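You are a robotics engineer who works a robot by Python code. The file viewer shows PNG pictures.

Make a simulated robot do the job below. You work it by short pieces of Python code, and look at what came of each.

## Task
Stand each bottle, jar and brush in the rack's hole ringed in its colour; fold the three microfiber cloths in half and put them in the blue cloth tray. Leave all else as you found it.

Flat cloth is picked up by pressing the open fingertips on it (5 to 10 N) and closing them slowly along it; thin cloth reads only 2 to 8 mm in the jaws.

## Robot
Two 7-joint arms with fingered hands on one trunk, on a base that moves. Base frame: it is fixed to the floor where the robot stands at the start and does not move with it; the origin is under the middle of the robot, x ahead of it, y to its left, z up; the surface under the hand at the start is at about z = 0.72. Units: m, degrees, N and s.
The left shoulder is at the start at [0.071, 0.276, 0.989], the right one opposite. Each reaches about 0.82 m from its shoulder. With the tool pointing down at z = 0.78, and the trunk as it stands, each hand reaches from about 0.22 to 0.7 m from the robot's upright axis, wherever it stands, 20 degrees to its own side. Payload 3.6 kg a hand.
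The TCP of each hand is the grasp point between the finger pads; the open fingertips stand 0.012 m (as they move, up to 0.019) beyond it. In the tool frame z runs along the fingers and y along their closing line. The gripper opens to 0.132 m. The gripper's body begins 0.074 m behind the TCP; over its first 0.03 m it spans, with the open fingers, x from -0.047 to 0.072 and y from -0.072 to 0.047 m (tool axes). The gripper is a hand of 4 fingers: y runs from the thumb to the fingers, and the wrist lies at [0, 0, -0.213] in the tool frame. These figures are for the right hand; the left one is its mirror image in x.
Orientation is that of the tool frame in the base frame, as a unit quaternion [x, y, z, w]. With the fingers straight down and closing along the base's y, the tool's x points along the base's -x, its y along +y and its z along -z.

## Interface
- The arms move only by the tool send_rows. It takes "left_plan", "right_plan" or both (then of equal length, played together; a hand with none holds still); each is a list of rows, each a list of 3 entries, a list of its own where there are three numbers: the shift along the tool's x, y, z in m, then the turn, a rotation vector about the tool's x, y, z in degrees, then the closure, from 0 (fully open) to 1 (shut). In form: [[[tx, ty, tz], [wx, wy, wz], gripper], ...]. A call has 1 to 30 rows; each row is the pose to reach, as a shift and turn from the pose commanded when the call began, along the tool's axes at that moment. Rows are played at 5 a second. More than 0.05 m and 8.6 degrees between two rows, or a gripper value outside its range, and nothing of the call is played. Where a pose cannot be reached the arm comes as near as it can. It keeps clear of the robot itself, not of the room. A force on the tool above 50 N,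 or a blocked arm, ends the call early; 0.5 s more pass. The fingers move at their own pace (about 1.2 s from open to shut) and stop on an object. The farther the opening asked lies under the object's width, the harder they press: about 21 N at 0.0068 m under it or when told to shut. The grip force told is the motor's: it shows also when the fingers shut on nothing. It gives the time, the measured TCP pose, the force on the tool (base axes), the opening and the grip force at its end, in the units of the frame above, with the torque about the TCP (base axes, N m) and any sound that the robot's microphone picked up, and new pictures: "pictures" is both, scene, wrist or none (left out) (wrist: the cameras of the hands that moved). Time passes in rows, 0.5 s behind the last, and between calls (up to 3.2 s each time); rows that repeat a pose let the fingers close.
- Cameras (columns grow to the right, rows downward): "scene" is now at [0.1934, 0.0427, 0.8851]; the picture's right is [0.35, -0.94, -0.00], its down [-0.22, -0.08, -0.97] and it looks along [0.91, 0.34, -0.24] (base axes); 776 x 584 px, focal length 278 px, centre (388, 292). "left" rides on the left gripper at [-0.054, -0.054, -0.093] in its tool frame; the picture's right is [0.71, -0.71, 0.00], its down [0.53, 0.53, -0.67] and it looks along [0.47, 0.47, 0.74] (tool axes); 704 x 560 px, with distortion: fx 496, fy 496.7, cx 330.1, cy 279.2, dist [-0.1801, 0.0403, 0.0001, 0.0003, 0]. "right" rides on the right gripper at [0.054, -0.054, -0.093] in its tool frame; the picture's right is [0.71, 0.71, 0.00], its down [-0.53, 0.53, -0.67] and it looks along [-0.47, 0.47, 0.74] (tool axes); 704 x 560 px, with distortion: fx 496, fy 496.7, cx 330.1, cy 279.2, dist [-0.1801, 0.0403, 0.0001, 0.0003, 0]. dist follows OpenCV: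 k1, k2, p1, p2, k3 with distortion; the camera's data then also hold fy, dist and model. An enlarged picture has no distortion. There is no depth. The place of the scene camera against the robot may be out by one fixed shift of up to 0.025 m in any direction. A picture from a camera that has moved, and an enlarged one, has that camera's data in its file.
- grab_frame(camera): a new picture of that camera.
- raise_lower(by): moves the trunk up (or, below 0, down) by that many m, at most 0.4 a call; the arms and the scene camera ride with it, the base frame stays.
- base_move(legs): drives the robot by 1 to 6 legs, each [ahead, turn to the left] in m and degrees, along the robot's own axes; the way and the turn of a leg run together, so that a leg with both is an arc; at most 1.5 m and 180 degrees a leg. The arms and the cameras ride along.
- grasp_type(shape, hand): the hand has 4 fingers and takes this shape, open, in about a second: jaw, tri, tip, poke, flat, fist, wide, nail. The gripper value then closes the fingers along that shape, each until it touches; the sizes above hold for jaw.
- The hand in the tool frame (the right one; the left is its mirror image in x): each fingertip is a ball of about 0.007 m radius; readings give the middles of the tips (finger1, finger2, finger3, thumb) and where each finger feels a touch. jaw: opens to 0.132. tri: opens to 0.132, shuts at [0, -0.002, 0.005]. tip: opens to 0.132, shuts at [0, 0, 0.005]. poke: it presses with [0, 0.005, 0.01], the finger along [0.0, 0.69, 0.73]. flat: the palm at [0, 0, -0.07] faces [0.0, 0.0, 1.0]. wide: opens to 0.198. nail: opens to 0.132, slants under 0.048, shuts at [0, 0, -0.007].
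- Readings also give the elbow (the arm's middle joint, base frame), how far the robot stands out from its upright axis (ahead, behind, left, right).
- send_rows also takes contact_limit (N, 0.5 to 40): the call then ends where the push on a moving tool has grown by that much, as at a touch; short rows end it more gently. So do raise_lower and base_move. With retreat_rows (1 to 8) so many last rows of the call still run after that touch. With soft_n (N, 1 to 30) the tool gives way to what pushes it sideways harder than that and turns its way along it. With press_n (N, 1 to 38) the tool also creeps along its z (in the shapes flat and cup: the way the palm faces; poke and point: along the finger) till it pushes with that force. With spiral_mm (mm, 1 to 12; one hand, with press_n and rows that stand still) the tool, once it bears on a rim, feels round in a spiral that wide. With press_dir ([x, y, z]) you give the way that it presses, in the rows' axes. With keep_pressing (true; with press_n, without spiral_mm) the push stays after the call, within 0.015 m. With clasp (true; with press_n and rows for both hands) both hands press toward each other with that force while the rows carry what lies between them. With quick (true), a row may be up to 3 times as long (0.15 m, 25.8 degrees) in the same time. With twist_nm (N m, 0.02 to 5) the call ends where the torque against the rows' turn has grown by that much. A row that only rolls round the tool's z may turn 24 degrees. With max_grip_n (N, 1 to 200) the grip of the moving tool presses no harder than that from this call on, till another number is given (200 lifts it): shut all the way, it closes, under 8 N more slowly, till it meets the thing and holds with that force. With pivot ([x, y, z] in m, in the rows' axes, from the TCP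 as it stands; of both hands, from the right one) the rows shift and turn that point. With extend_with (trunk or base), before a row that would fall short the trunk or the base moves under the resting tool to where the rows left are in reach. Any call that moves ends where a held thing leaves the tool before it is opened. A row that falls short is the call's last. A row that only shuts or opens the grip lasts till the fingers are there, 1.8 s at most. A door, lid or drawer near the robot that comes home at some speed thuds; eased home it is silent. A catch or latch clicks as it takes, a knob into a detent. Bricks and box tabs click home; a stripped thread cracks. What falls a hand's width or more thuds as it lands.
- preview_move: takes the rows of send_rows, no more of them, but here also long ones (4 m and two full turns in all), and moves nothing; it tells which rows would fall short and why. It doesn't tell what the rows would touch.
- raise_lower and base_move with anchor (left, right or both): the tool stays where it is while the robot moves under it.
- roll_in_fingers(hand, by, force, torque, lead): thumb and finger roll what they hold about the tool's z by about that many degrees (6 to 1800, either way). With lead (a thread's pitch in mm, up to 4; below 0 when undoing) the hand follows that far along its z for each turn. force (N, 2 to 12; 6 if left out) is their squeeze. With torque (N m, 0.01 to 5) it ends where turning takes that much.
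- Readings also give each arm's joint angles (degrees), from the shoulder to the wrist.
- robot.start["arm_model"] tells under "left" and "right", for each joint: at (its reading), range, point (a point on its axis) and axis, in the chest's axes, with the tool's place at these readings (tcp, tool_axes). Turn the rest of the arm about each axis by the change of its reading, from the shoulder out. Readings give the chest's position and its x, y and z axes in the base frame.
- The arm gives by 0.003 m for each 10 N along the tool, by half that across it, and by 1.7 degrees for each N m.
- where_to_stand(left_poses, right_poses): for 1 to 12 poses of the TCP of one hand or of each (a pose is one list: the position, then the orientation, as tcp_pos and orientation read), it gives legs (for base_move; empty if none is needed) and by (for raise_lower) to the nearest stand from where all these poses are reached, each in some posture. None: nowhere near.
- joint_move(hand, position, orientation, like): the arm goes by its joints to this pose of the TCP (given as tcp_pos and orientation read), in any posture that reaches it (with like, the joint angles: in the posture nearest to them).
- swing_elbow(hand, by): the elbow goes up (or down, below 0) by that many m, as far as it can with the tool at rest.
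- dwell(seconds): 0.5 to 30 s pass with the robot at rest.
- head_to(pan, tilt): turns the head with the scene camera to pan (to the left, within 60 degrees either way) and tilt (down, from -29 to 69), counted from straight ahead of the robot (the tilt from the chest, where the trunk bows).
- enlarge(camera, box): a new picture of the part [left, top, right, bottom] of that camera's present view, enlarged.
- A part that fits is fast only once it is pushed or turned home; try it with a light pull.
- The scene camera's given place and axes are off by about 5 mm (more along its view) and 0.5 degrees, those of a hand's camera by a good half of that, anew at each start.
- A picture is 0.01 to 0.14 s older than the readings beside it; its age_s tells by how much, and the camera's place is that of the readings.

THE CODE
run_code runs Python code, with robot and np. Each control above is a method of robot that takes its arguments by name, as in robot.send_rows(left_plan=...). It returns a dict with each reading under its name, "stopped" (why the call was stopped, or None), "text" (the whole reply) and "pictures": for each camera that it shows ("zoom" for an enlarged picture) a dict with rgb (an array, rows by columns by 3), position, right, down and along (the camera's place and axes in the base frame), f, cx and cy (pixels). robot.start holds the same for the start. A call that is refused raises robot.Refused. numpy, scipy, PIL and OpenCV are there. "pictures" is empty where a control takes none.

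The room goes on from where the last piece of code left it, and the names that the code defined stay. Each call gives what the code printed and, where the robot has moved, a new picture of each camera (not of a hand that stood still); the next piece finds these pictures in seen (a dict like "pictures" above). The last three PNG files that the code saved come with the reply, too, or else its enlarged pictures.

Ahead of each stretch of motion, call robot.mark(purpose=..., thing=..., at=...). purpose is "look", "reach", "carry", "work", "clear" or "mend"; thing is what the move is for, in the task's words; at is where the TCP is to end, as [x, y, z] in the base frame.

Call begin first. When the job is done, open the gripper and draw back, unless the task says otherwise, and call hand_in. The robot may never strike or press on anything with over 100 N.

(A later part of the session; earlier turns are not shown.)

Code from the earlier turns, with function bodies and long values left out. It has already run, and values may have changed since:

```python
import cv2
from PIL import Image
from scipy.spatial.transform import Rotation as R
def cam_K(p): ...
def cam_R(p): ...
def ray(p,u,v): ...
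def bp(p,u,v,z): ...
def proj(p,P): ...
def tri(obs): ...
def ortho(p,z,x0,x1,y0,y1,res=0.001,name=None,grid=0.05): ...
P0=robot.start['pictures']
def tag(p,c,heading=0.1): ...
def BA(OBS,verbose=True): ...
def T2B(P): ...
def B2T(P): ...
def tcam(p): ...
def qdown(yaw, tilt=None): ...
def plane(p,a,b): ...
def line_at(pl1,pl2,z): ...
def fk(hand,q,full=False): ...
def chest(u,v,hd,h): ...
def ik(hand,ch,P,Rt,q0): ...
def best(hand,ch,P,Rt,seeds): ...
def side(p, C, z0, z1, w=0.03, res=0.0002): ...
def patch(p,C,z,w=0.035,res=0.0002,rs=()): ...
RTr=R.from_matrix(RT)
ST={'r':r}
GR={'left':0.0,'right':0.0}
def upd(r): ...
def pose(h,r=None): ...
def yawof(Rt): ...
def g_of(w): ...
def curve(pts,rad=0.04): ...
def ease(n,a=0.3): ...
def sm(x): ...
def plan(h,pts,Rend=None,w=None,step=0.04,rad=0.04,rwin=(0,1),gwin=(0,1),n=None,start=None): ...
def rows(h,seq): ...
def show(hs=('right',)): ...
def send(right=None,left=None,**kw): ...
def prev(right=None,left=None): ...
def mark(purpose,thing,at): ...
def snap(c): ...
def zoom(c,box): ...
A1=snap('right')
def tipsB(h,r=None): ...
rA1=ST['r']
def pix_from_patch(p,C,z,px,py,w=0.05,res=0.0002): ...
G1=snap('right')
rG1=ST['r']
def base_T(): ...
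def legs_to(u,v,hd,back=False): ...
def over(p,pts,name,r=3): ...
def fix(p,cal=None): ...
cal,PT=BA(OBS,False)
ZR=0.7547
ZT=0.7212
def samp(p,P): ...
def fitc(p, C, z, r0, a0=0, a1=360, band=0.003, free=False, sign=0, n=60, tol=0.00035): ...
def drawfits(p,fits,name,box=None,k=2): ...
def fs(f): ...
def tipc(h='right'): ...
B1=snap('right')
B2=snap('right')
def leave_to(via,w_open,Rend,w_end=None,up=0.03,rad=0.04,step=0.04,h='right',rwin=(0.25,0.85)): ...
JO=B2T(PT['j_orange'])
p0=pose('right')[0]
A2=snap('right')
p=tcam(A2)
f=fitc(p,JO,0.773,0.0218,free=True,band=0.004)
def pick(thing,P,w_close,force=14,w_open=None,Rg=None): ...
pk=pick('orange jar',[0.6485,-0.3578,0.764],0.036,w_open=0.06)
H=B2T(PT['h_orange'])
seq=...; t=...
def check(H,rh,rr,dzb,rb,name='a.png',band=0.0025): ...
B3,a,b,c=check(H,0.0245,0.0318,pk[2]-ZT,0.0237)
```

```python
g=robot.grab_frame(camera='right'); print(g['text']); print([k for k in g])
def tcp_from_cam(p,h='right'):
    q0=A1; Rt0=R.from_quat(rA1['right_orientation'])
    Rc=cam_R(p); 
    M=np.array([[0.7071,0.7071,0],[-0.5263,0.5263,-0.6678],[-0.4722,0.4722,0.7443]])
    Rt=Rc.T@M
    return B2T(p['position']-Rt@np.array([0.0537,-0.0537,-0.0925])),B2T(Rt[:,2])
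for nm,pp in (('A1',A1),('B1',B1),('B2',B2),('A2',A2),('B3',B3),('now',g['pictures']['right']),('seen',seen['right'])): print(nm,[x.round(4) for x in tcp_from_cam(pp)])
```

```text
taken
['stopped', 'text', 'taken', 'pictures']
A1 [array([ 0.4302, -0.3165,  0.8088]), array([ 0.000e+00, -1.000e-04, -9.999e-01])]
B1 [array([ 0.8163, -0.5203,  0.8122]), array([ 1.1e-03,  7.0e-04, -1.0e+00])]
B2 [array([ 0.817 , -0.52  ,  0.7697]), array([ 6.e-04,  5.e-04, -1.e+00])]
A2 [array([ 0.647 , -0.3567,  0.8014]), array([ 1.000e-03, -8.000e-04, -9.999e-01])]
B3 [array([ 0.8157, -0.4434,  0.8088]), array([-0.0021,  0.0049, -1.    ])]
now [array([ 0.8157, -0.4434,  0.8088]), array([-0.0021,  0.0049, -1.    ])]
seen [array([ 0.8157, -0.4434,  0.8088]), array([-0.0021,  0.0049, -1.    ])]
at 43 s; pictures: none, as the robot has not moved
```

```python
MS={'right':[],'left':[]}
def addmount(h,p,r):
    Rt=R.from_quat(r[h+'_orientation']).as_matrix(); MS[h].append((Rt.T@(np.array(p['position'])-np.array(r[h+'_tcp_pos'])),cam_R(p)@Rt))
for h in MS: addmount(h,P0[h],robot.start)
addmount('right',A1,rA1); addmount('right',G1,rG1); addmount('right',B3,ST['r'])
print([np.round(m[0],4) for m in MS['right']],[np.round(m[0],4) for m in MS['left']])
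MT={'right':np.array([0.0540,-0.0540,-0.0925]),'left':np.array([-0.0540,-0.0540,-0.0925])}
MR={'right':np.array([[0.7071,0.7071,0],[-0.5263,0.5263,-0.6678],[-0.4722,0.4722,0.7443]]),'left':np.array([[0.7071,-0.7071,0],[0.5263,0.5263,-0.6678],[0.4722,0.4722,0.7443]])}
PC={}
def pose(h,r=None):
    key=(h,ST['r']['time'])
    if key not in PC:
        p=robot.grab_frame(camera=h)['pictures'][h]; addmount(h,p,ST['r'])
        Rt=R.from_matrix(cam_R(p).T@MR[h]); PC[key]=(B2T(np.array(p['position'])-Rt.apply(MT[h])),RTr.inv()*Rt)
    return PC[key][0].copy(),PC[key][1]
def insert(thing,d,zend,lim=5,zmid=None):
    p0,_=pose('right'); T=[p0[0]+d[0],p0[1]+d[1]]
    mark('carry',thing,T+[zend])
    seq=plan('right',[T+[zmid or p0[2]-0.005],T+[zend]],qdown(45),step=0.006,rad=0.002,rwin=(0,0.2))
    send(seq,contact_limit=lim); show(); print('aim',np.round(T,4))
print(pose('right')[0])
insert('orange jar',(a['c']+b['c'])/2-c['c'],pk[2]+0.0045)
```

```text
[array([ 0.0536, -0.0536, -0.0907]), array([ 0.0537, -0.0549, -0.092 ]), array([ 0.054 , -0.0539, -0.0922]), array([ 0.0547, -0.0541, -0.0916])] [array([-0.0548, -0.0536, -0.0952])]
[ 0.81568848 -0.44299757  0.80877589]
t 45.3 stopped: stopped in row 8 (right hand): the force on the tool changed by as much as was asked; the commanded pose now lies on the row's line, as far along as the tool got | base [0.2223, -0.1954, 52.0] trunk [-0.361, 0.315]
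right [ 0.8186 -0.4432  0.772 ] yaw 45.0 z [-0.004 -0.002 -1.   ] w 0.045 gf 13.7 F [-0.   3.7 -0.3] T [ 0.04  0.   -0.03] q [64.4, 68.9, -73.4, 69.6, 92.9, -73.6, -92.7]
   tips [[0.0261, 0.0006, 0.0042], [0.0002, 0.0266, 0.004], [-0.0257, -0.0004, 0.0044], [0.0001, -0.0257, 0.0038]]
    right_touch : [[0.022, 0.0002, 0.004], [0.0001, 0.0223, 0.0034], [-0.0221, 0.0002, 0.0034], [0.0001, -0.0214, 0.0043]]
    right joints allow a turn about the tool's z of : [260.0, -80.0]
    stopped in row 8 (right hand) : the force on the tool changed by as much as was asked; the commanded pose now lies on the row's line, as far along as the tool got
aim [ 0.8171 -0.4442]
at 45 s; pictures: scene, right
```

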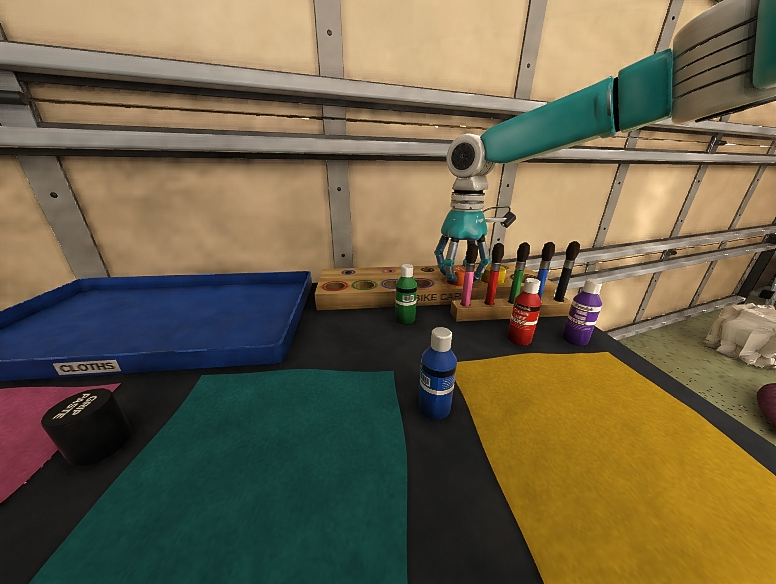

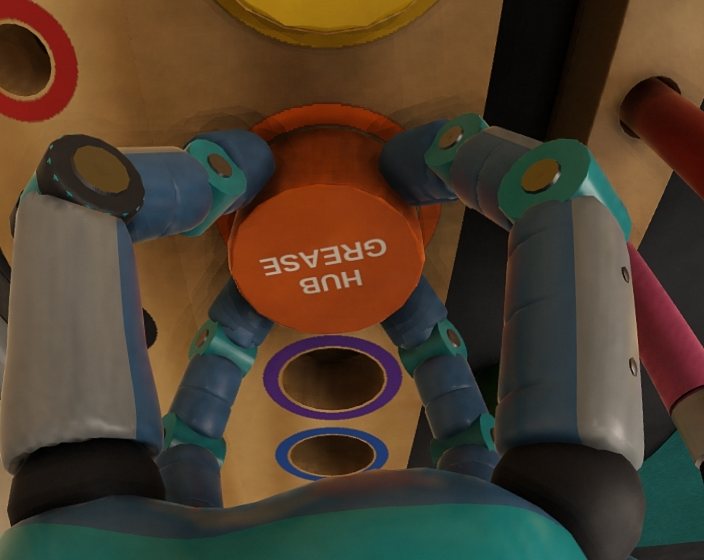

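```python
def release(thing,w,h='right'):
    p0,R0=pose(h); mark('clear',thing,p0)
    send(**{h:[(p0,R0,g_of(w))]}); return p0
p0=release('orange jar',0.06)
JB=B2T(PT['j_black'])
mark('reach','black jar',[JB[0],JB[1],0.80])
seq=plan('right',[[p0[0],p0[1],0.875],[0.76,-0.30,0.88],[JB[0],JB[1],0.87],[JB[0],JB[1],0.80]],qdown(45),w=0.064,rad=[0.04,0.08,0.05],step=0.045)
sl=plan('left',[[0.25,0.22,1.0]],qdown(29),n=9); sl+= [sl[-1]]*(len(seq)-len(sl))
t=prev(seq,sl)
if t.startswith('every'):
    send(seq,sl); show(('right','left'))
A3=snap('right'); p=tcam(A3)
f=fitc(p,JB,0.773,0.0222,free=True,band=0.004); print(JB.round(4),fs(f)); 
Image.fromarray(np.clip(patch(p,JB,0.773,w=0.05,rs=[0.022]).astype(float)*3,0,255).astype('uint8')).save('a.png')
```

```text
every row is in reach
left fingertips at the last pose, as now bent (base frame): [[0.188, 0.358, 0.996], [0.086, 0.345, 0.996], [0.099, 0.243, 0.996], [0.201, 0.256, 0.996]]
right fingertips at the last pose, as now bent (base frame): [[0.455, 0.185, 0.794], [0.434, 0.232, 0.794], [0.482, 0.252, 0.794], [0.502, 0.204, 0.794]]
t 51.7 stopped: None | base [0.2223, -0.1955, 52.0] trunk [-0.361, 0.315]
right [0.5153 0.0166 0.799 ] yaw 45.0 z [ 0.007  0.001 -1.   ] w 0.0632 gf 0.0 F [ 0.  -0.8 -0.2] T [ 0.03 -0.   -0.03] q [88.2, 5.9, -78.1, 58.7, 84.7, -82.3, -36.4]
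   tips [[0.0384, -0.0001, 0.0037], [0.0003, 0.038, 0.0052], [-0.0376, 0.0003, 0.0049], [0.0004, -0.0381, 0.0046]]
left [0.2513 0.2199 1.0012] yaw 29.1 z [-0.002  0.002 -1.   ] w 0.1319 gf 0.1 F [-0.1 -0.4 -0.3] T [ 0.    0.   -0.03] q [78.8, 97.6, -57.0, 125.7, -69.2, 94.0, -40.7]
   tips [[-0.0737, 0.0002, 0.0048], [-0.0002, 0.0735, 0.0044], [0.0729, 0.0002, 0.005], [-0.0004, -0.073, 0.0063]]
    left joints allow a turn about the tool's z of : [130.0, -210.0]
    right joints allow a turn about the tool's z of : [210.0, -130.0]
[0.5155 0.0157 0.773 ] ([0.518, 0.0138], np.float64(0.0219), 55, 0.13)
at 52 s; pictures: scene, right, left, a.png
```

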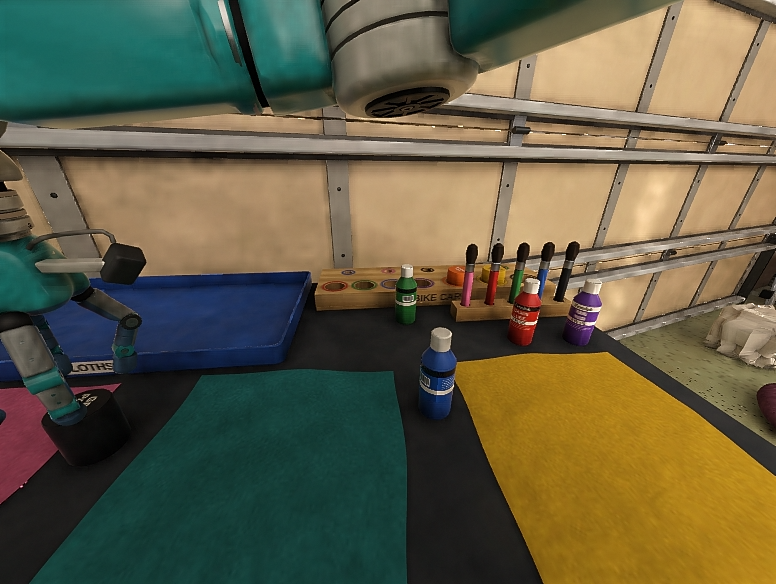

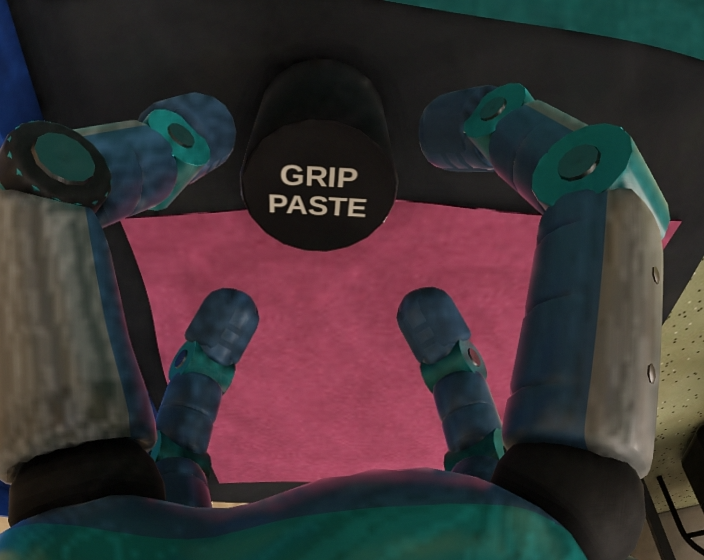

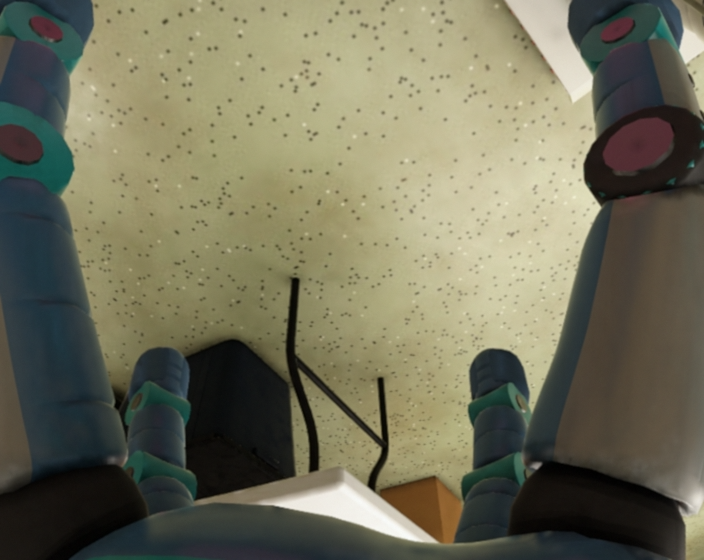

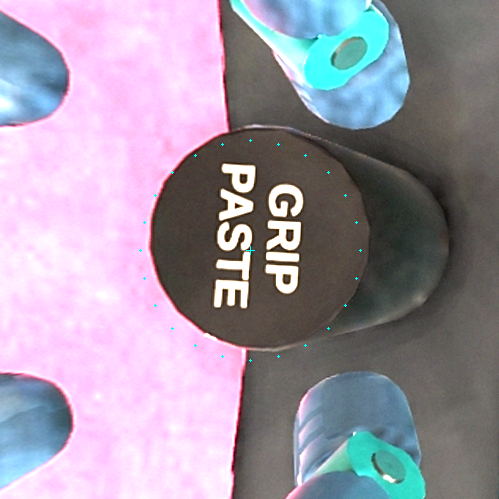

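```python
pk=pick('black jar',[f['c'][0],f['c'][1],0.764],0.036,w_open=0.06)
H=B2T(PT['h_black'])
if abs(ST['r']['right_grip_width']-0.0445)<0.003:
    mark('carry','black jar',[H[0],H[1],0.772])
    seq=plan('right',[[pk[0],pk[1],0.86],[0.82,-0.27,0.90],[H[0],H[1],0.875],[H[0],H[1],0.81]],qdown(45),rad=[0.06,0.10,0.04],step=0.042)
    t=prev(seq)
    if t.startswith('every'): send(seq); show()
B4,a,b,c=check(H,0.0245,0.0318,pk[2]-ZT,0.0237)
```

```text
t 53.8 stopped: None | base [0.2223, -0.1954, 52.0] trunk [-0.361, 0.315]
right [0.5183 0.014  0.7633] yaw 44.8 z [-0.003  0.001 -1.   ] w 0.0432 gf 14.2 F [ 0.4  0.2 -0.5] T [0.   0.01 0.02] q [84.6, 4.5, -79.5, 55.8, 82.8, -79.5, -38.4]
   tips [[0.0249, -0.0001, 0.0039], [0.0004, 0.0267, 0.0042], [-0.0276, 0.0003, 0.004], [0.0002, -0.0258, 0.0037]]
    right_touch : [[0.0216, 0.0012, 0.0031], [0.0002, 0.023, 0.0047], [-0.0242, 0.0, 0.0037], [0.0011, -0.0222, 0.0036]]
    right joints allow a turn about the tool's z of : [210.0, -130.0]
every row is in reach
right fingertips at the last pose, as now bent (base frame): [[0.976, -0.249, 0.808], [0.96, -0.216, 0.807], [0.996, -0.2, 0.808], [1.009, -0.235, 0.808]]
t 59.5 stopped: None | base [0.2223, -0.1955, 52.0] trunk [-0.361, 0.315]
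right [ 0.8158 -0.594   0.8113] yaw 45.0 z [ 0.002  0.    -1.   ] w 0.0426 gf 13.1 F [ 0.8 -0.2 -0.8] T [ 0.03 -0.01  0.01] q [56.3, 85.3, -68.8, 69.3, 100.1, -73.5, -110.5]
   tips [[0.0249, -0.0001, 0.0039], [0.0004, 0.0267, 0.0042], [-0.028, 0.0003, 0.0053], [0.0002, -0.0258, 0.0037]]
    right_touch : [[0.0207, 0.001, 0.004], [-0.0009, 0.0233, 0.0051], [-0.0238, 0.0001, 0.0051], [0.0014, -0.0222, 0.0043]]
    right joints allow a turn about the tool's z of : [280.0, -60.0]
tcp [ 0.8158 -0.594   0.8113] tips centre [ 0.8165 -0.5925  0.8113] hole est [ 0.8166 -0.5943  0.7547]
hole ([0.8166, -0.5939], 0.0245, 60, 0.11) 
ring ([0.8167, -0.5933], 0.0318, 60, 0.14) 
bottom ([0.8164, -0.5934], 0.0237, 50, 0.09)
at 59 s; pictures: scene, right, a.png
```

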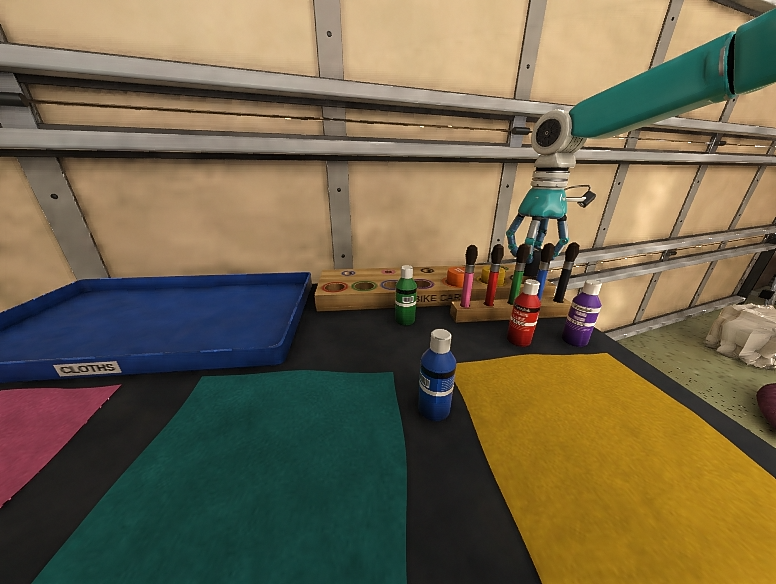

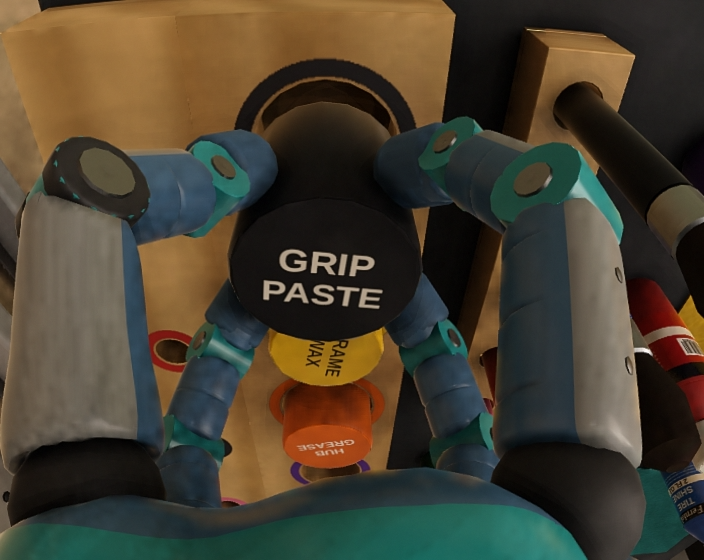

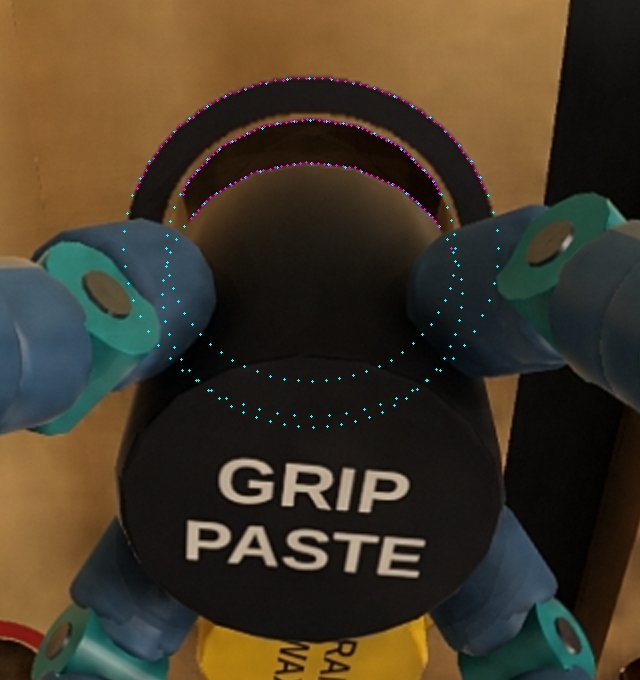

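```python
insert('black jar',(a['c']+b['c'])/2-c['c'],pk[2]+0.005)
if pose('right')[0][2]<pk[2]+0.011:
    p0=release('black jar',0.06)
    BRd=B2T(PT['c_red'])
    mark('reach','red bottle',[BRd[0],BRd[1],0.845])
    seq=plan('right',[[p0[0],p0[1],0.905],[BRd[0],BRd[1],0.905],[BRd[0],BRd[1],0.845]],qdown(45),w=0.056,rad=[0.04,0.04])
    t=prev(seq)
    if t.startswith('every'): send(seq); show()
    A4=snap('right'); p=tcam(A4)
    f=fitc(p,BRd,0.8215,0.0098,free=True,band=0.004); print(BRd.round(4),fs(f)); drawfits(p,[f],'a.png',[170,20,490,300])
```

```text
t 61.9 stopped: None | base [0.2223, -0.1954, 52.0] trunk [-0.361, 0.315]
right [ 0.8177 -0.5946  0.7706] yaw 44.9 z [ 0.001  0.    -1.   ] w 0.0427 gf 13.5 F [-0.5  0.   3.3] T [-0.   -0.03  0.02] q [55.6, 82.4, -73.1, 66.8, 101.1, -68.3, -111.3]
   tips [[0.0249, -0.0001, 0.0039], [0.0, 0.0252, 0.0034], [-0.028, -0.0002, 0.0046], [0.0002, -0.0258, 0.0037]]
    right_touch : [[0.021, 0.001, 0.0039], [-0.0004, 0.0232, 0.0042], [-0.0239, -0.0003, 0.0035], [0.0006, -0.022, 0.0039]]
    right joints allow a turn about the tool's z of : [280.0, -60.0]
aim [ 0.8161 -0.5942]
every row is in reach
right fingertips at the last pose, as now bent (base frame): [[0.776, -0.231, 0.84], [0.756, -0.184, 0.84], [0.802, -0.164, 0.839], [0.822, -0.211, 0.84]]
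t 66.4 stopped: None | base [0.2223, -0.1955, 52.0] trunk [-0.36, 0.315]
right [ 0.6469 -0.4922  0.8439] yaw 44.9 z [ 0.001  0.    -1.   ] w 0.0561 gf 0.0 F [-0.4 -0.3  0.3] T [-0.01  0.02 -0.01] q [60.8, 100.9, -71.8, 122.1, 93.5, -69.5, -70.1]
   tips [[0.0351, 0.0001, 0.0048], [0.0001, 0.0343, 0.0054], [-0.0347, 0.0002, 0.0048], [0.0003, -0.035, 0.0053]]
    right joints allow a turn about the tool's z of : [240.0, -100.0]
[ 0.6477 -0.4901  0.8213] ([0.6497, -0.4927], np.float64(0.0101), 44, 0.13)
at 66 s; pictures: scene, right, a.png
```

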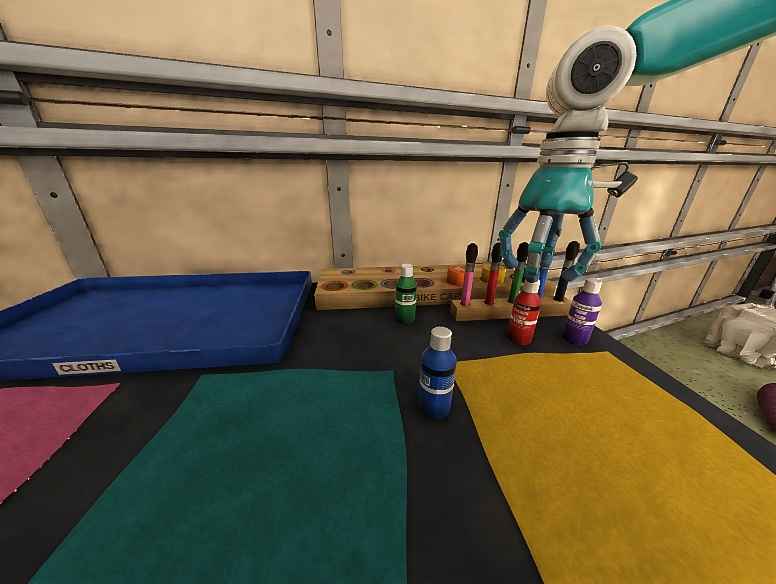

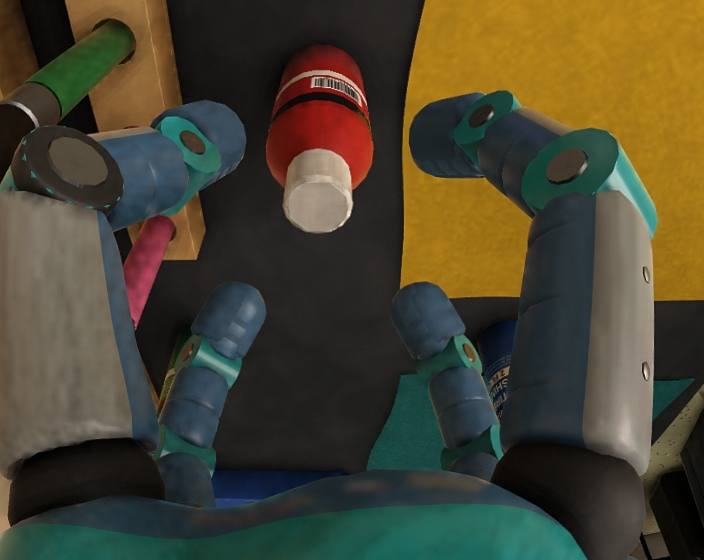

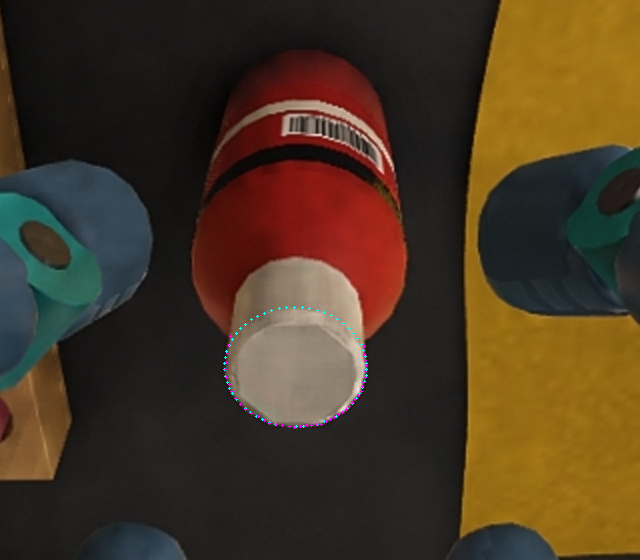

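```python
pk=pick('red bottle',[f['c'][0],f['c'][1]+0.0007,0.782],0.027,w_open=0.054)
H=B2T(PT['h_red'])
if abs(ST['r']['right_grip_width']-0.035)<0.004:
    mark('carry','red bottle',[H[0],H[1],0.789])
    seq=plan('right',[[pk[0],pk[1],0.86],[0.65,-0.33,0.90],[H[0],H[1],0.885],[H[0],H[1],0.828]],qdown(45),rad=[0.05,0.08,0.035],step=0.04)
    t=prev(seq)
    if t.startswith('every'): send(seq); show()
B5,a,b,c=check(H,0.0199,0.0265,pk[2]-ZT,0.0187)
```

```text
t 68.7 stopped: None | base [0.2223, -0.1954, 52.0] trunk [-0.36, 0.315]
right [ 0.6493 -0.4913  0.7827] yaw 45.4 z [-0.    -0.002 -1.   ] w 0.0344 gf 9.5 F [-0.7  0.1 -1. ] T [-0.01  0.02  0.  ] q [55.0, 95.1, -74.8, 118.5, 86.3, -63.3, -68.8]
   tips [[0.0203, 0.0002, 0.0038], [0.0, 0.0232, 0.0038], [-0.0236, 0.0001, 0.0041], [-0.0002, -0.021, 0.0044]]
    right_touch : [[0.016, 0.0007, 0.0044], [0.0005, 0.0182, 0.0041], [-0.0183, 0.0003, 0.0047], [-0.0003, -0.0172, 0.0035]]
    right joints allow a turn about the tool's z of : [240.0, -100.0]
every row is in reach
right fingertips at the last pose, as now bent (base frame): [[0.821, 0.123, 0.824], [0.807, 0.151, 0.824], [0.837, 0.164, 0.824], [0.848, 0.135, 0.824]]
t 72.2 stopped: None | base [0.2223, -0.1954, 52.0] trunk [-0.36, 0.315]
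right [ 0.8183 -0.1946  0.8259] yaw 45.0 z [-0.001  0.002 -1.   ] w 0.0337 gf 13.9 F [ 0.   0.  -1.7] T [ 0.    0.03 -0.01] q [82.9, 30.8, -70.4, 33.5, 86.6, -85.3, -87.8]
   tips [[0.0205, 0.0, 0.0039], [-0.0001, 0.0216, 0.0044], [-0.022, 0.0002, 0.0038], [-0.0002, -0.021, 0.0044]]
    right_touch : [[0.0166, 0.0, 0.0037], [-0.0008, 0.0181, 0.0039], [-0.0186, 0.0001, 0.0037], [-0.0002, -0.0165, 0.0042]]
    right joints allow a turn about the tool's z of : [260.0, -80.0]
tcp [ 0.8183 -0.1946  0.8259] tips centre [ 0.8186 -0.1939  0.8259] hole est [ 0.8155 -0.1935  0.7547]
hole ([0.8168, -0.1944], 0.0199, 58, 0.16) 
ring ([0.8169, -0.1945], 0.0265, 60, 0.13) 
bottom ([0.8183, -0.1937], 0.0187, 53, 0.11)
at 72 s; pictures: scene, right, a.png
```

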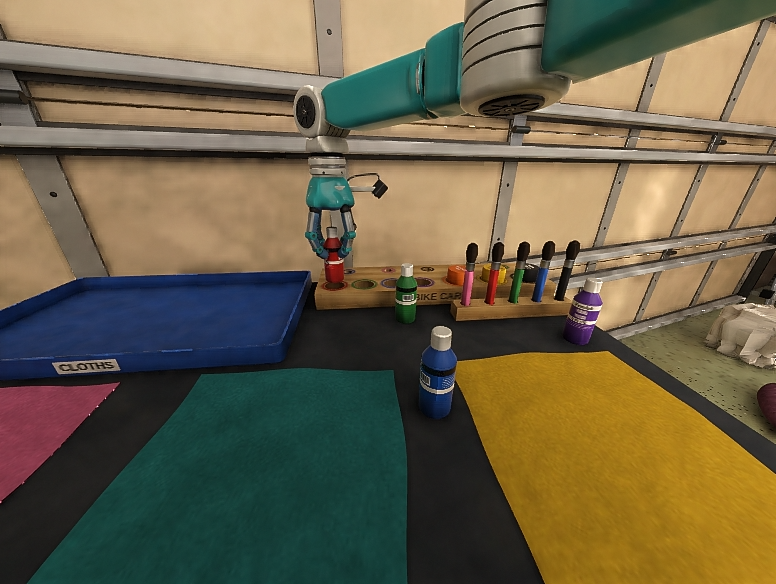

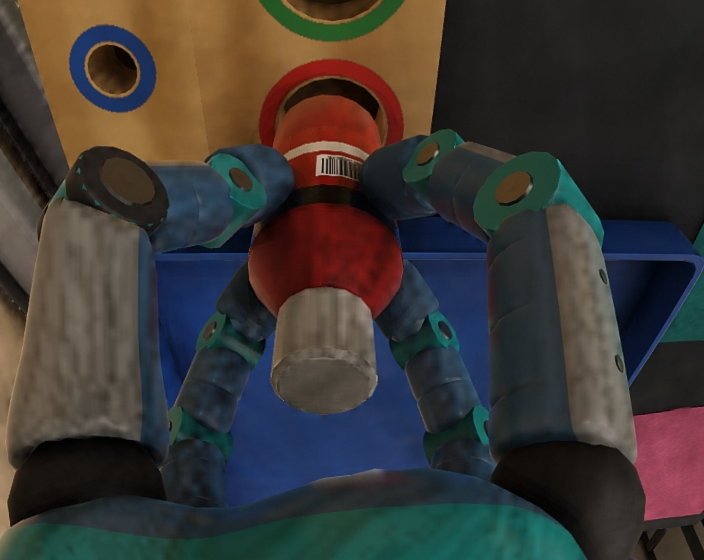

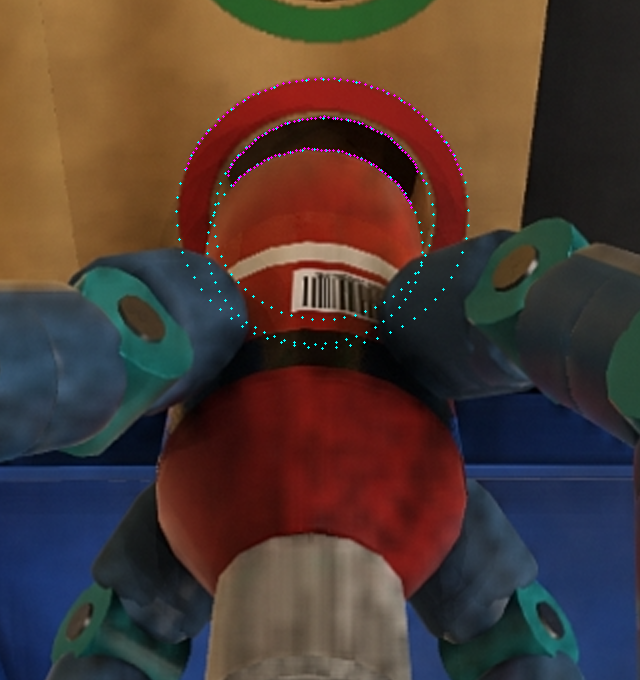

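```python
insert('red bottle',(a['c']+b['c'])/2-c['c'],pk[2]+0.003)
tp=pose('right')[0]
uv=proj(tcam(snap('scene')),tp+[0,0,0.04])[0]
Z=zoom('scene',[uv[0]-85,uv[1]-65,uv[0]+85,uv[1]+65]); p=tcam(Z)
def slice_v(p,C,v0,v1,z0,z1,res=0.0004,g=0.02):
    zs=np.arange(z1,z0,-res); vs=np.arange(v1,v0,-res); Z_,V=np.meshgrid(zs,vs,indexing='ij')
    uv=proj(p,np.c_[np.full(Z_.size,C[0]),C[1]+V.ravel(),C[2]+Z_.ravel()]).reshape(*Z_.shape,2).astype(np.float32)
    im=cv2.remap(np.ascontiguousarray(p['rgb']),uv[...,0],uv[...,1],cv2.INTER_CUBIC)
    for z in np.arange(np.ceil(z0/g)*g,z1,g):
        r_=int(round((z1-z)/res)); cv2.putText(im,'%.2f'%z,(2,r_+4),0,0.35,(255,255,255),1)
        for v in np.arange(np.ceil(v0/g)*g,v1,g):
            cv2.drawMarker(im,(int(round((v1-v)/res)),r_),(0,255,255),cv2.MARKER_CROSS,5,1); cv2.putText(im,'%.2f'%v,(int(round((v1-v)/res))-14,12),0,0.35,(255,255,255),1)
    return im
Image.fromarray(slice_v(p,tp,-0.14,0.1,-0.07,0.17)).save('a.png')
```

```text
t 74.7 stopped: None | base [0.2223, -0.1954, 52.0] trunk [-0.36, 0.315]
right [ 0.816  -0.1943  0.7876] yaw 45.0 z [ 0.001  0.002 -1.   ] w 0.0336 gf 14.2 F [ 1.  -0.2  3.4] T [ 0.01 -0.03  0.01] q [80.1, 27.8, -70.2, 29.6, 85.2, -81.8, -89.5]
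   tips [[0.0205, 0.0, 0.0039], [-0.0001, 0.0216, 0.0044], [-0.0225, 0.0001, 0.0034], [-0.0002, -0.021, 0.0044]]
    right_touch : [[0.0162, 0.0008, 0.0041], [0.0001, 0.0184, 0.0045], [-0.0187, 0.0005, 0.004], [-0.0002, -0.017, 0.0044]]
    right joints allow a turn about the tool's z of : [260.0, -80.0]
aim [ 0.8168 -0.1953]
at 75 s; pictures: scene, right, a.png
```

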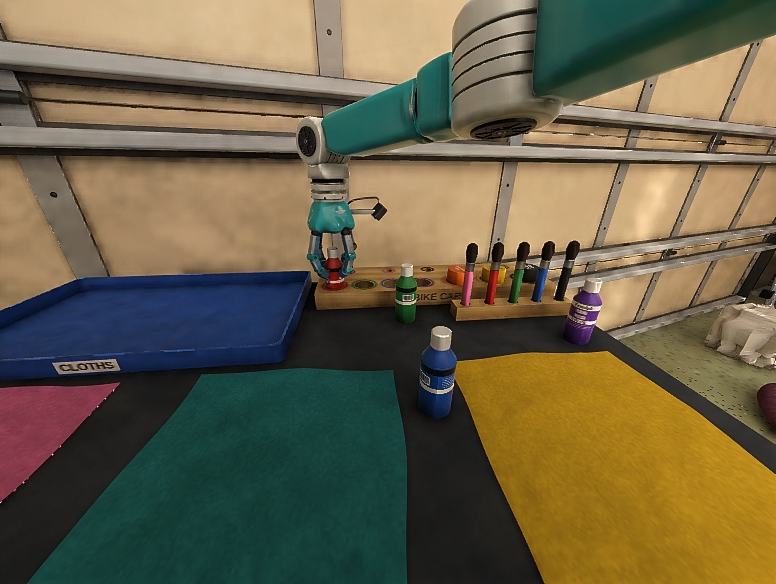

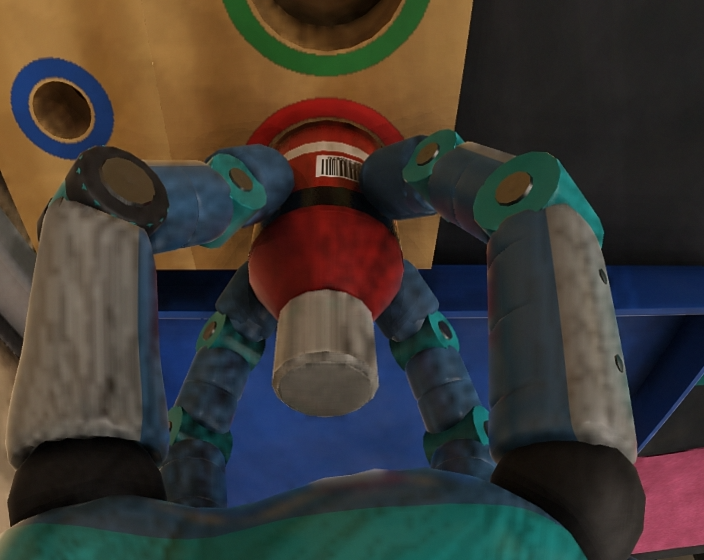

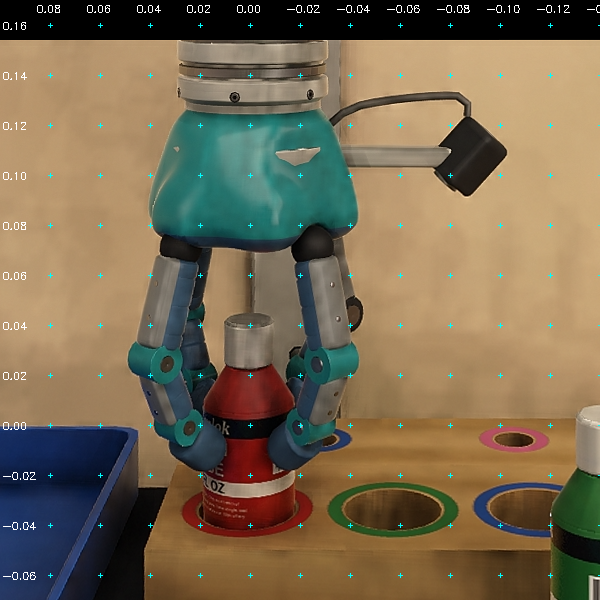

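```python
def to_bottle(name,key,via):
    B=B2T(PT[key])+[0.0015,-0.001,0]
    mark('reach',name,[B[0],B[1],0.845])
    seq=plan('right',via+[[B[0],B[1],via[-1][2]],[B[0],B[1],0.845]],qdown(45),w=0.056,rad=0.035)
    t=robot.preview_move(right_plan=rows('right',seq))['text']
    if not t.startswith('every'): print(t); return None
    send(seq); show()
    p=tcam(snap('right'))
    f=fitc(p,B,0.8215,0.0098,free=True,band=0.004); print(B.round(4),fs(f)); drawfits(p,[f],'a.png',[170,20,490,300]); return f
p0=release('red bottle',0.054)
f=to_bottle('green bottle','c_green',[[p0[0],p0[1],0.872]])
```

```text
t 78.3 stopped: None | base [0.2223, -0.1954, 52.0] trunk [-0.36, 0.316]
right [ 0.7272 -0.3217  0.8456] yaw 44.9 z [-0.    -0.005 -1.   ] w 0.0555 gf 0.0 F [0.4 0.4 0.1] T [ 0.01 -0.01  0.01] q [70.0, 65.6, -65.3, 93.1, 87.8, -86.3, -64.3]
   tips [[0.0336, -0.0003, 0.0054], [0.0003, 0.0351, 0.005], [-0.0338, 0.0, 0.0049], [0.0002, -0.0352, 0.0054]]
    right joints allow a turn about the tool's z of : [230.0, -100.0]
[ 0.7293 -0.3217  0.8221] ([0.7281, -0.3219], np.float64(0.0101), 42, 0.13)
at 78 s; pictures: scene, right, a.png
```

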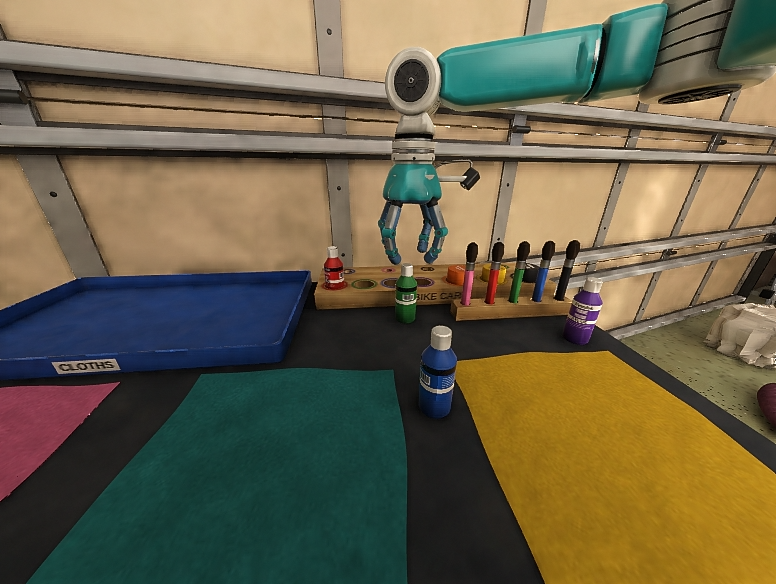

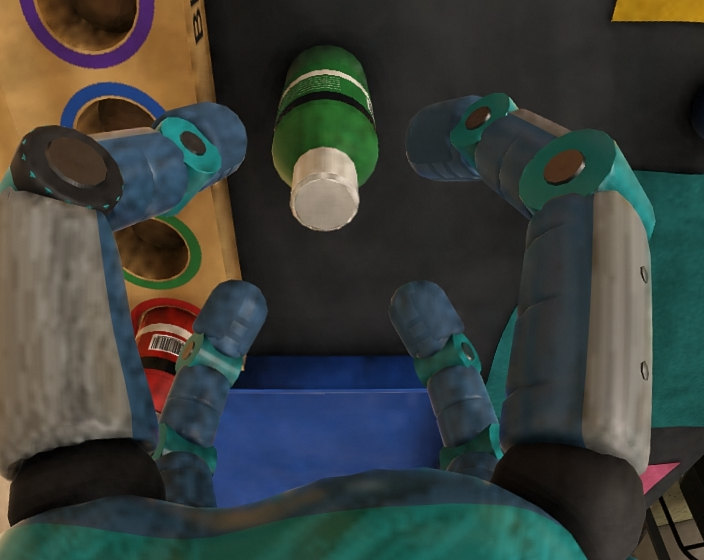

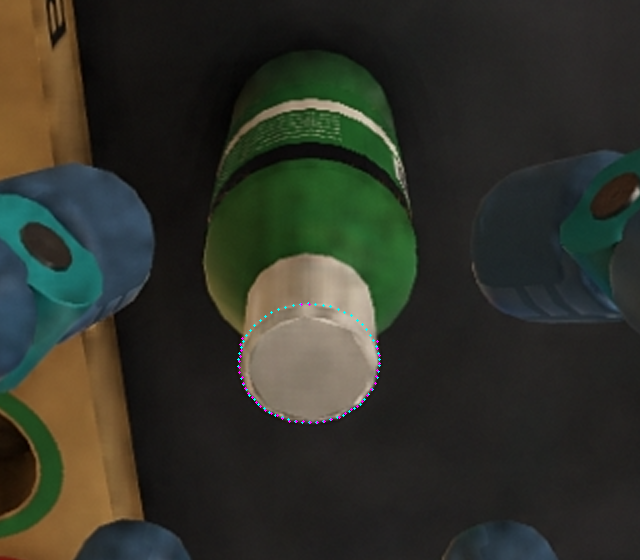

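```python
def bottle(name,hkey,via,z=0.868):
    global pk,H,a,b,c
    pk=pick(name,[f['c'][0],f['c'][1]+0.0005,0.782],0.027,w_open=0.054)
    H=B2T(PT[hkey])+[0.0005,-0.0003,0]
    if abs(ST['r']['right_grip_width']-0.035)>0.004: print('bad grip'); return
    mark('carry',name,[H[0],H[1],0.788])
    seq=plan('right',[[pk[0],pk[1],z]]+via+[[H[0],H[1],z],[H[0],H[1],0.828]],qdown(45),rad=0.035,step=0.038)
    t=robot.preview_move(right_plan=rows('right',seq))['text']
    if not t.startswith('every'): print(t); return
    send(seq); show()
    _,a,b,c=check(H,0.0199,0.0265,pk[2]-ZT,0.0187)
bottle('green bottle','h_green',[])
```

```text
t 80.9 stopped: None | base [0.2223, -0.1954, 52.0] trunk [-0.36, 0.316]
right [ 0.7318 -0.3217  0.78  ] yaw 44.9 z [-0.    -0.003 -1.   ] w 0.0361 gf 9.1 F [-0.2  0.4 -0.3] T [-0.01  0.    0.  ] q [65.5, 62.1, -69.0, 89.4, 83.6, -79.4, -65.4]
   tips [[0.0227, -0.0004, 0.0037], [0.0004, 0.022, 0.0038], [-0.0213, 0.0004, 0.0033], [0.0005, -0.0206, 0.0046]]
    right_touch : [[0.0185, -0.0003, 0.0034], [-0.0001, 0.0188, 0.0036], [-0.0171, 0.0002, 0.0036], [0.0001, -0.0167, 0.0036]]
    right joints allow a turn about the tool's z of : [240.0, -100.0]
t 82.8 stopped: None | base [0.2223, -0.1955, 52.0] trunk [-0.36, 0.316]
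right [ 0.8152 -0.2524  0.8279] yaw 45.1 z [-0.001  0.001 -1.   ] w 0.0359 gf 14.0 F [ 0.1 -0.  -0.4] T [0.   0.03 0.  ] q [77.0, 43.9, -66.7, 52.9, 84.7, -86.5, -82.8]
   tips [[0.0227, -0.0004, 0.0037], [0.0004, 0.022, 0.0038], [-0.0213, 0.0004, 0.0033], [0.0005, -0.0206, 0.0046]]
    right_touch : [[0.0176, -0.0001, 0.0029], [0.0003, 0.0178, 0.0033], [-0.018, -0.0003, 0.0038], [-0.0003, -0.0175, 0.0027]]
    right joints allow a turn about the tool's z of : [250.0, -90.0]
tcp [ 0.8152 -0.2524  0.8279] tips centre [ 0.8142 -0.2524  0.8279] hole est [ 0.8158 -0.2523  0.7546]
hole ([0.8157, -0.252], 0.0199, 60, 0.11) 
ring ([0.8159, -0.2523], 0.0265, 60, 0.08) 
bottom ([0.8148, -0.2516], 0.0187, 59, 0.14)
at 83 s; pictures: scene, right, a.png
```

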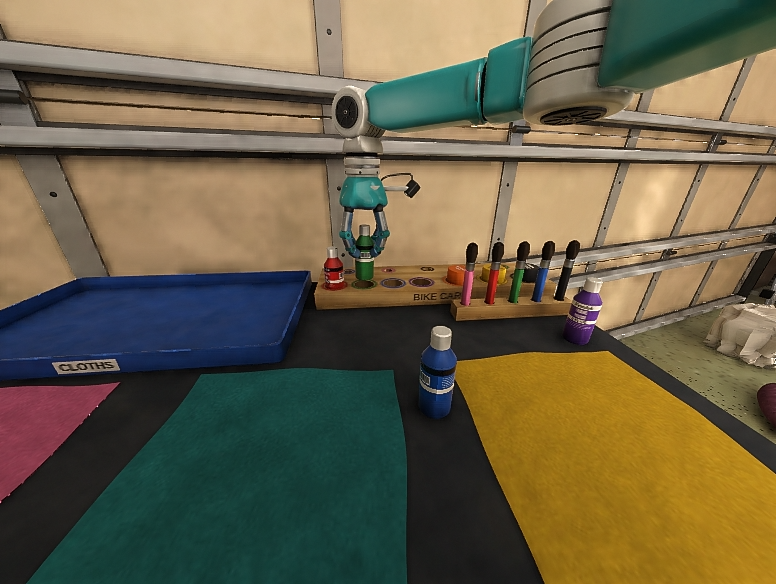

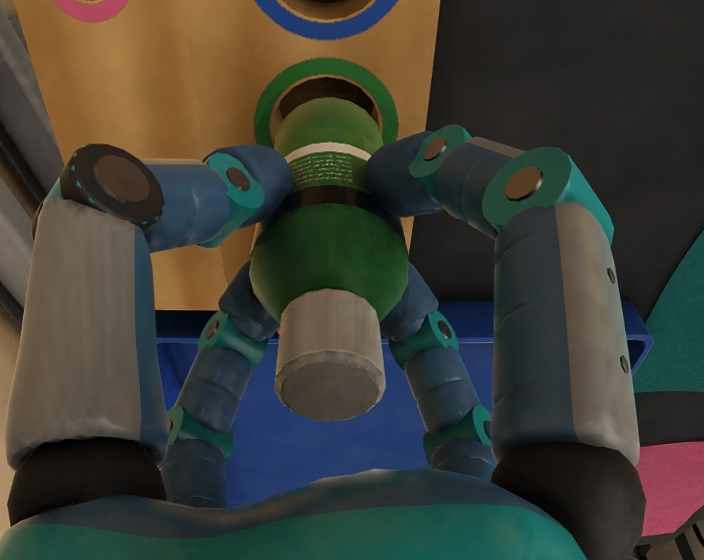

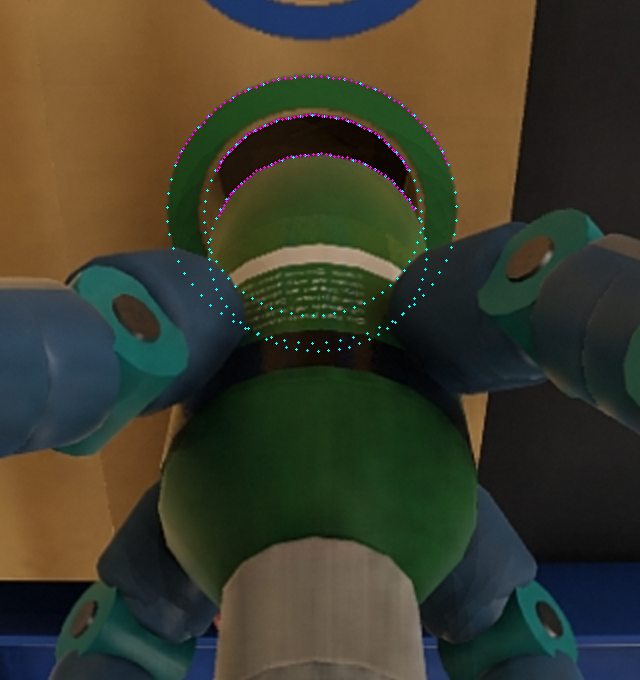

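```python
insert('green bottle',(a['c']+b['c'])/2-c['c'],pk[2]+0.003)
if pose('right')[0][2]<pk[2]+0.011:
    p0=release('green bottle',0.054)
    f=to_bottle('blue bottle','c_blue',[[p0[0],p0[1],0.872]])
```

```text
t 85.1 stopped: None | base [0.2223, -0.1954, 52.0] trunk [-0.36, 0.316]
right [ 0.8142 -0.2525  0.7875] yaw 45.1 z [ 0.002  0.002 -1.   ] w 0.0364 gf 14.0 F [2.4 0.5 3.9] T [-0.02 -0.    0.05] q [74.4, 41.9, -69.1, 50.6, 84.6, -81.7, -83.6]
   tips [[0.022, -0.0005, 0.002], [0.0004, 0.022, 0.0038], [-0.0213, 0.0004, 0.0033], [0.0004, -0.0209, 0.0032]]
    right_touch : [[0.0182, -0.0003, 0.0039], [0.0003, 0.0184, 0.0042], [-0.0172, 0.0002, 0.0043], [-0.0002, -0.0168, 0.0028]]
    right joints allow a turn about the tool's z of : [250.0, -80.0]
aim [ 0.8162 -0.2529]
t 89.7 stopped: None | base [0.2223, -0.1954, 52.0] trunk [-0.36, 0.316]
right [ 0.5269 -0.3199  0.8449] yaw 45.1 z [ 0.     0.003 -1.   ] w 0.0555 gf 0.0 F [-0.2 -0.6 -0.4] T [-0.01 -0.03 -0.05] q [68.3, 68.6, -66.2, 136.2, 84.3, -86.5, -24.5]
   tips [[0.0341, 0.0003, 0.0043], [-0.0002, 0.0341, 0.0054], [-0.0341, 0.0, 0.005], [0.0006, -0.034, 0.0051]]
    right joints allow a turn about the tool's z of : [200.0, -140.0]
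[ 0.5283 -0.3206  0.8225] ([0.5296, -0.322], np.float64(0.0102), 43, 0.13)
at 90 s; pictures: scene, right, a.png
```

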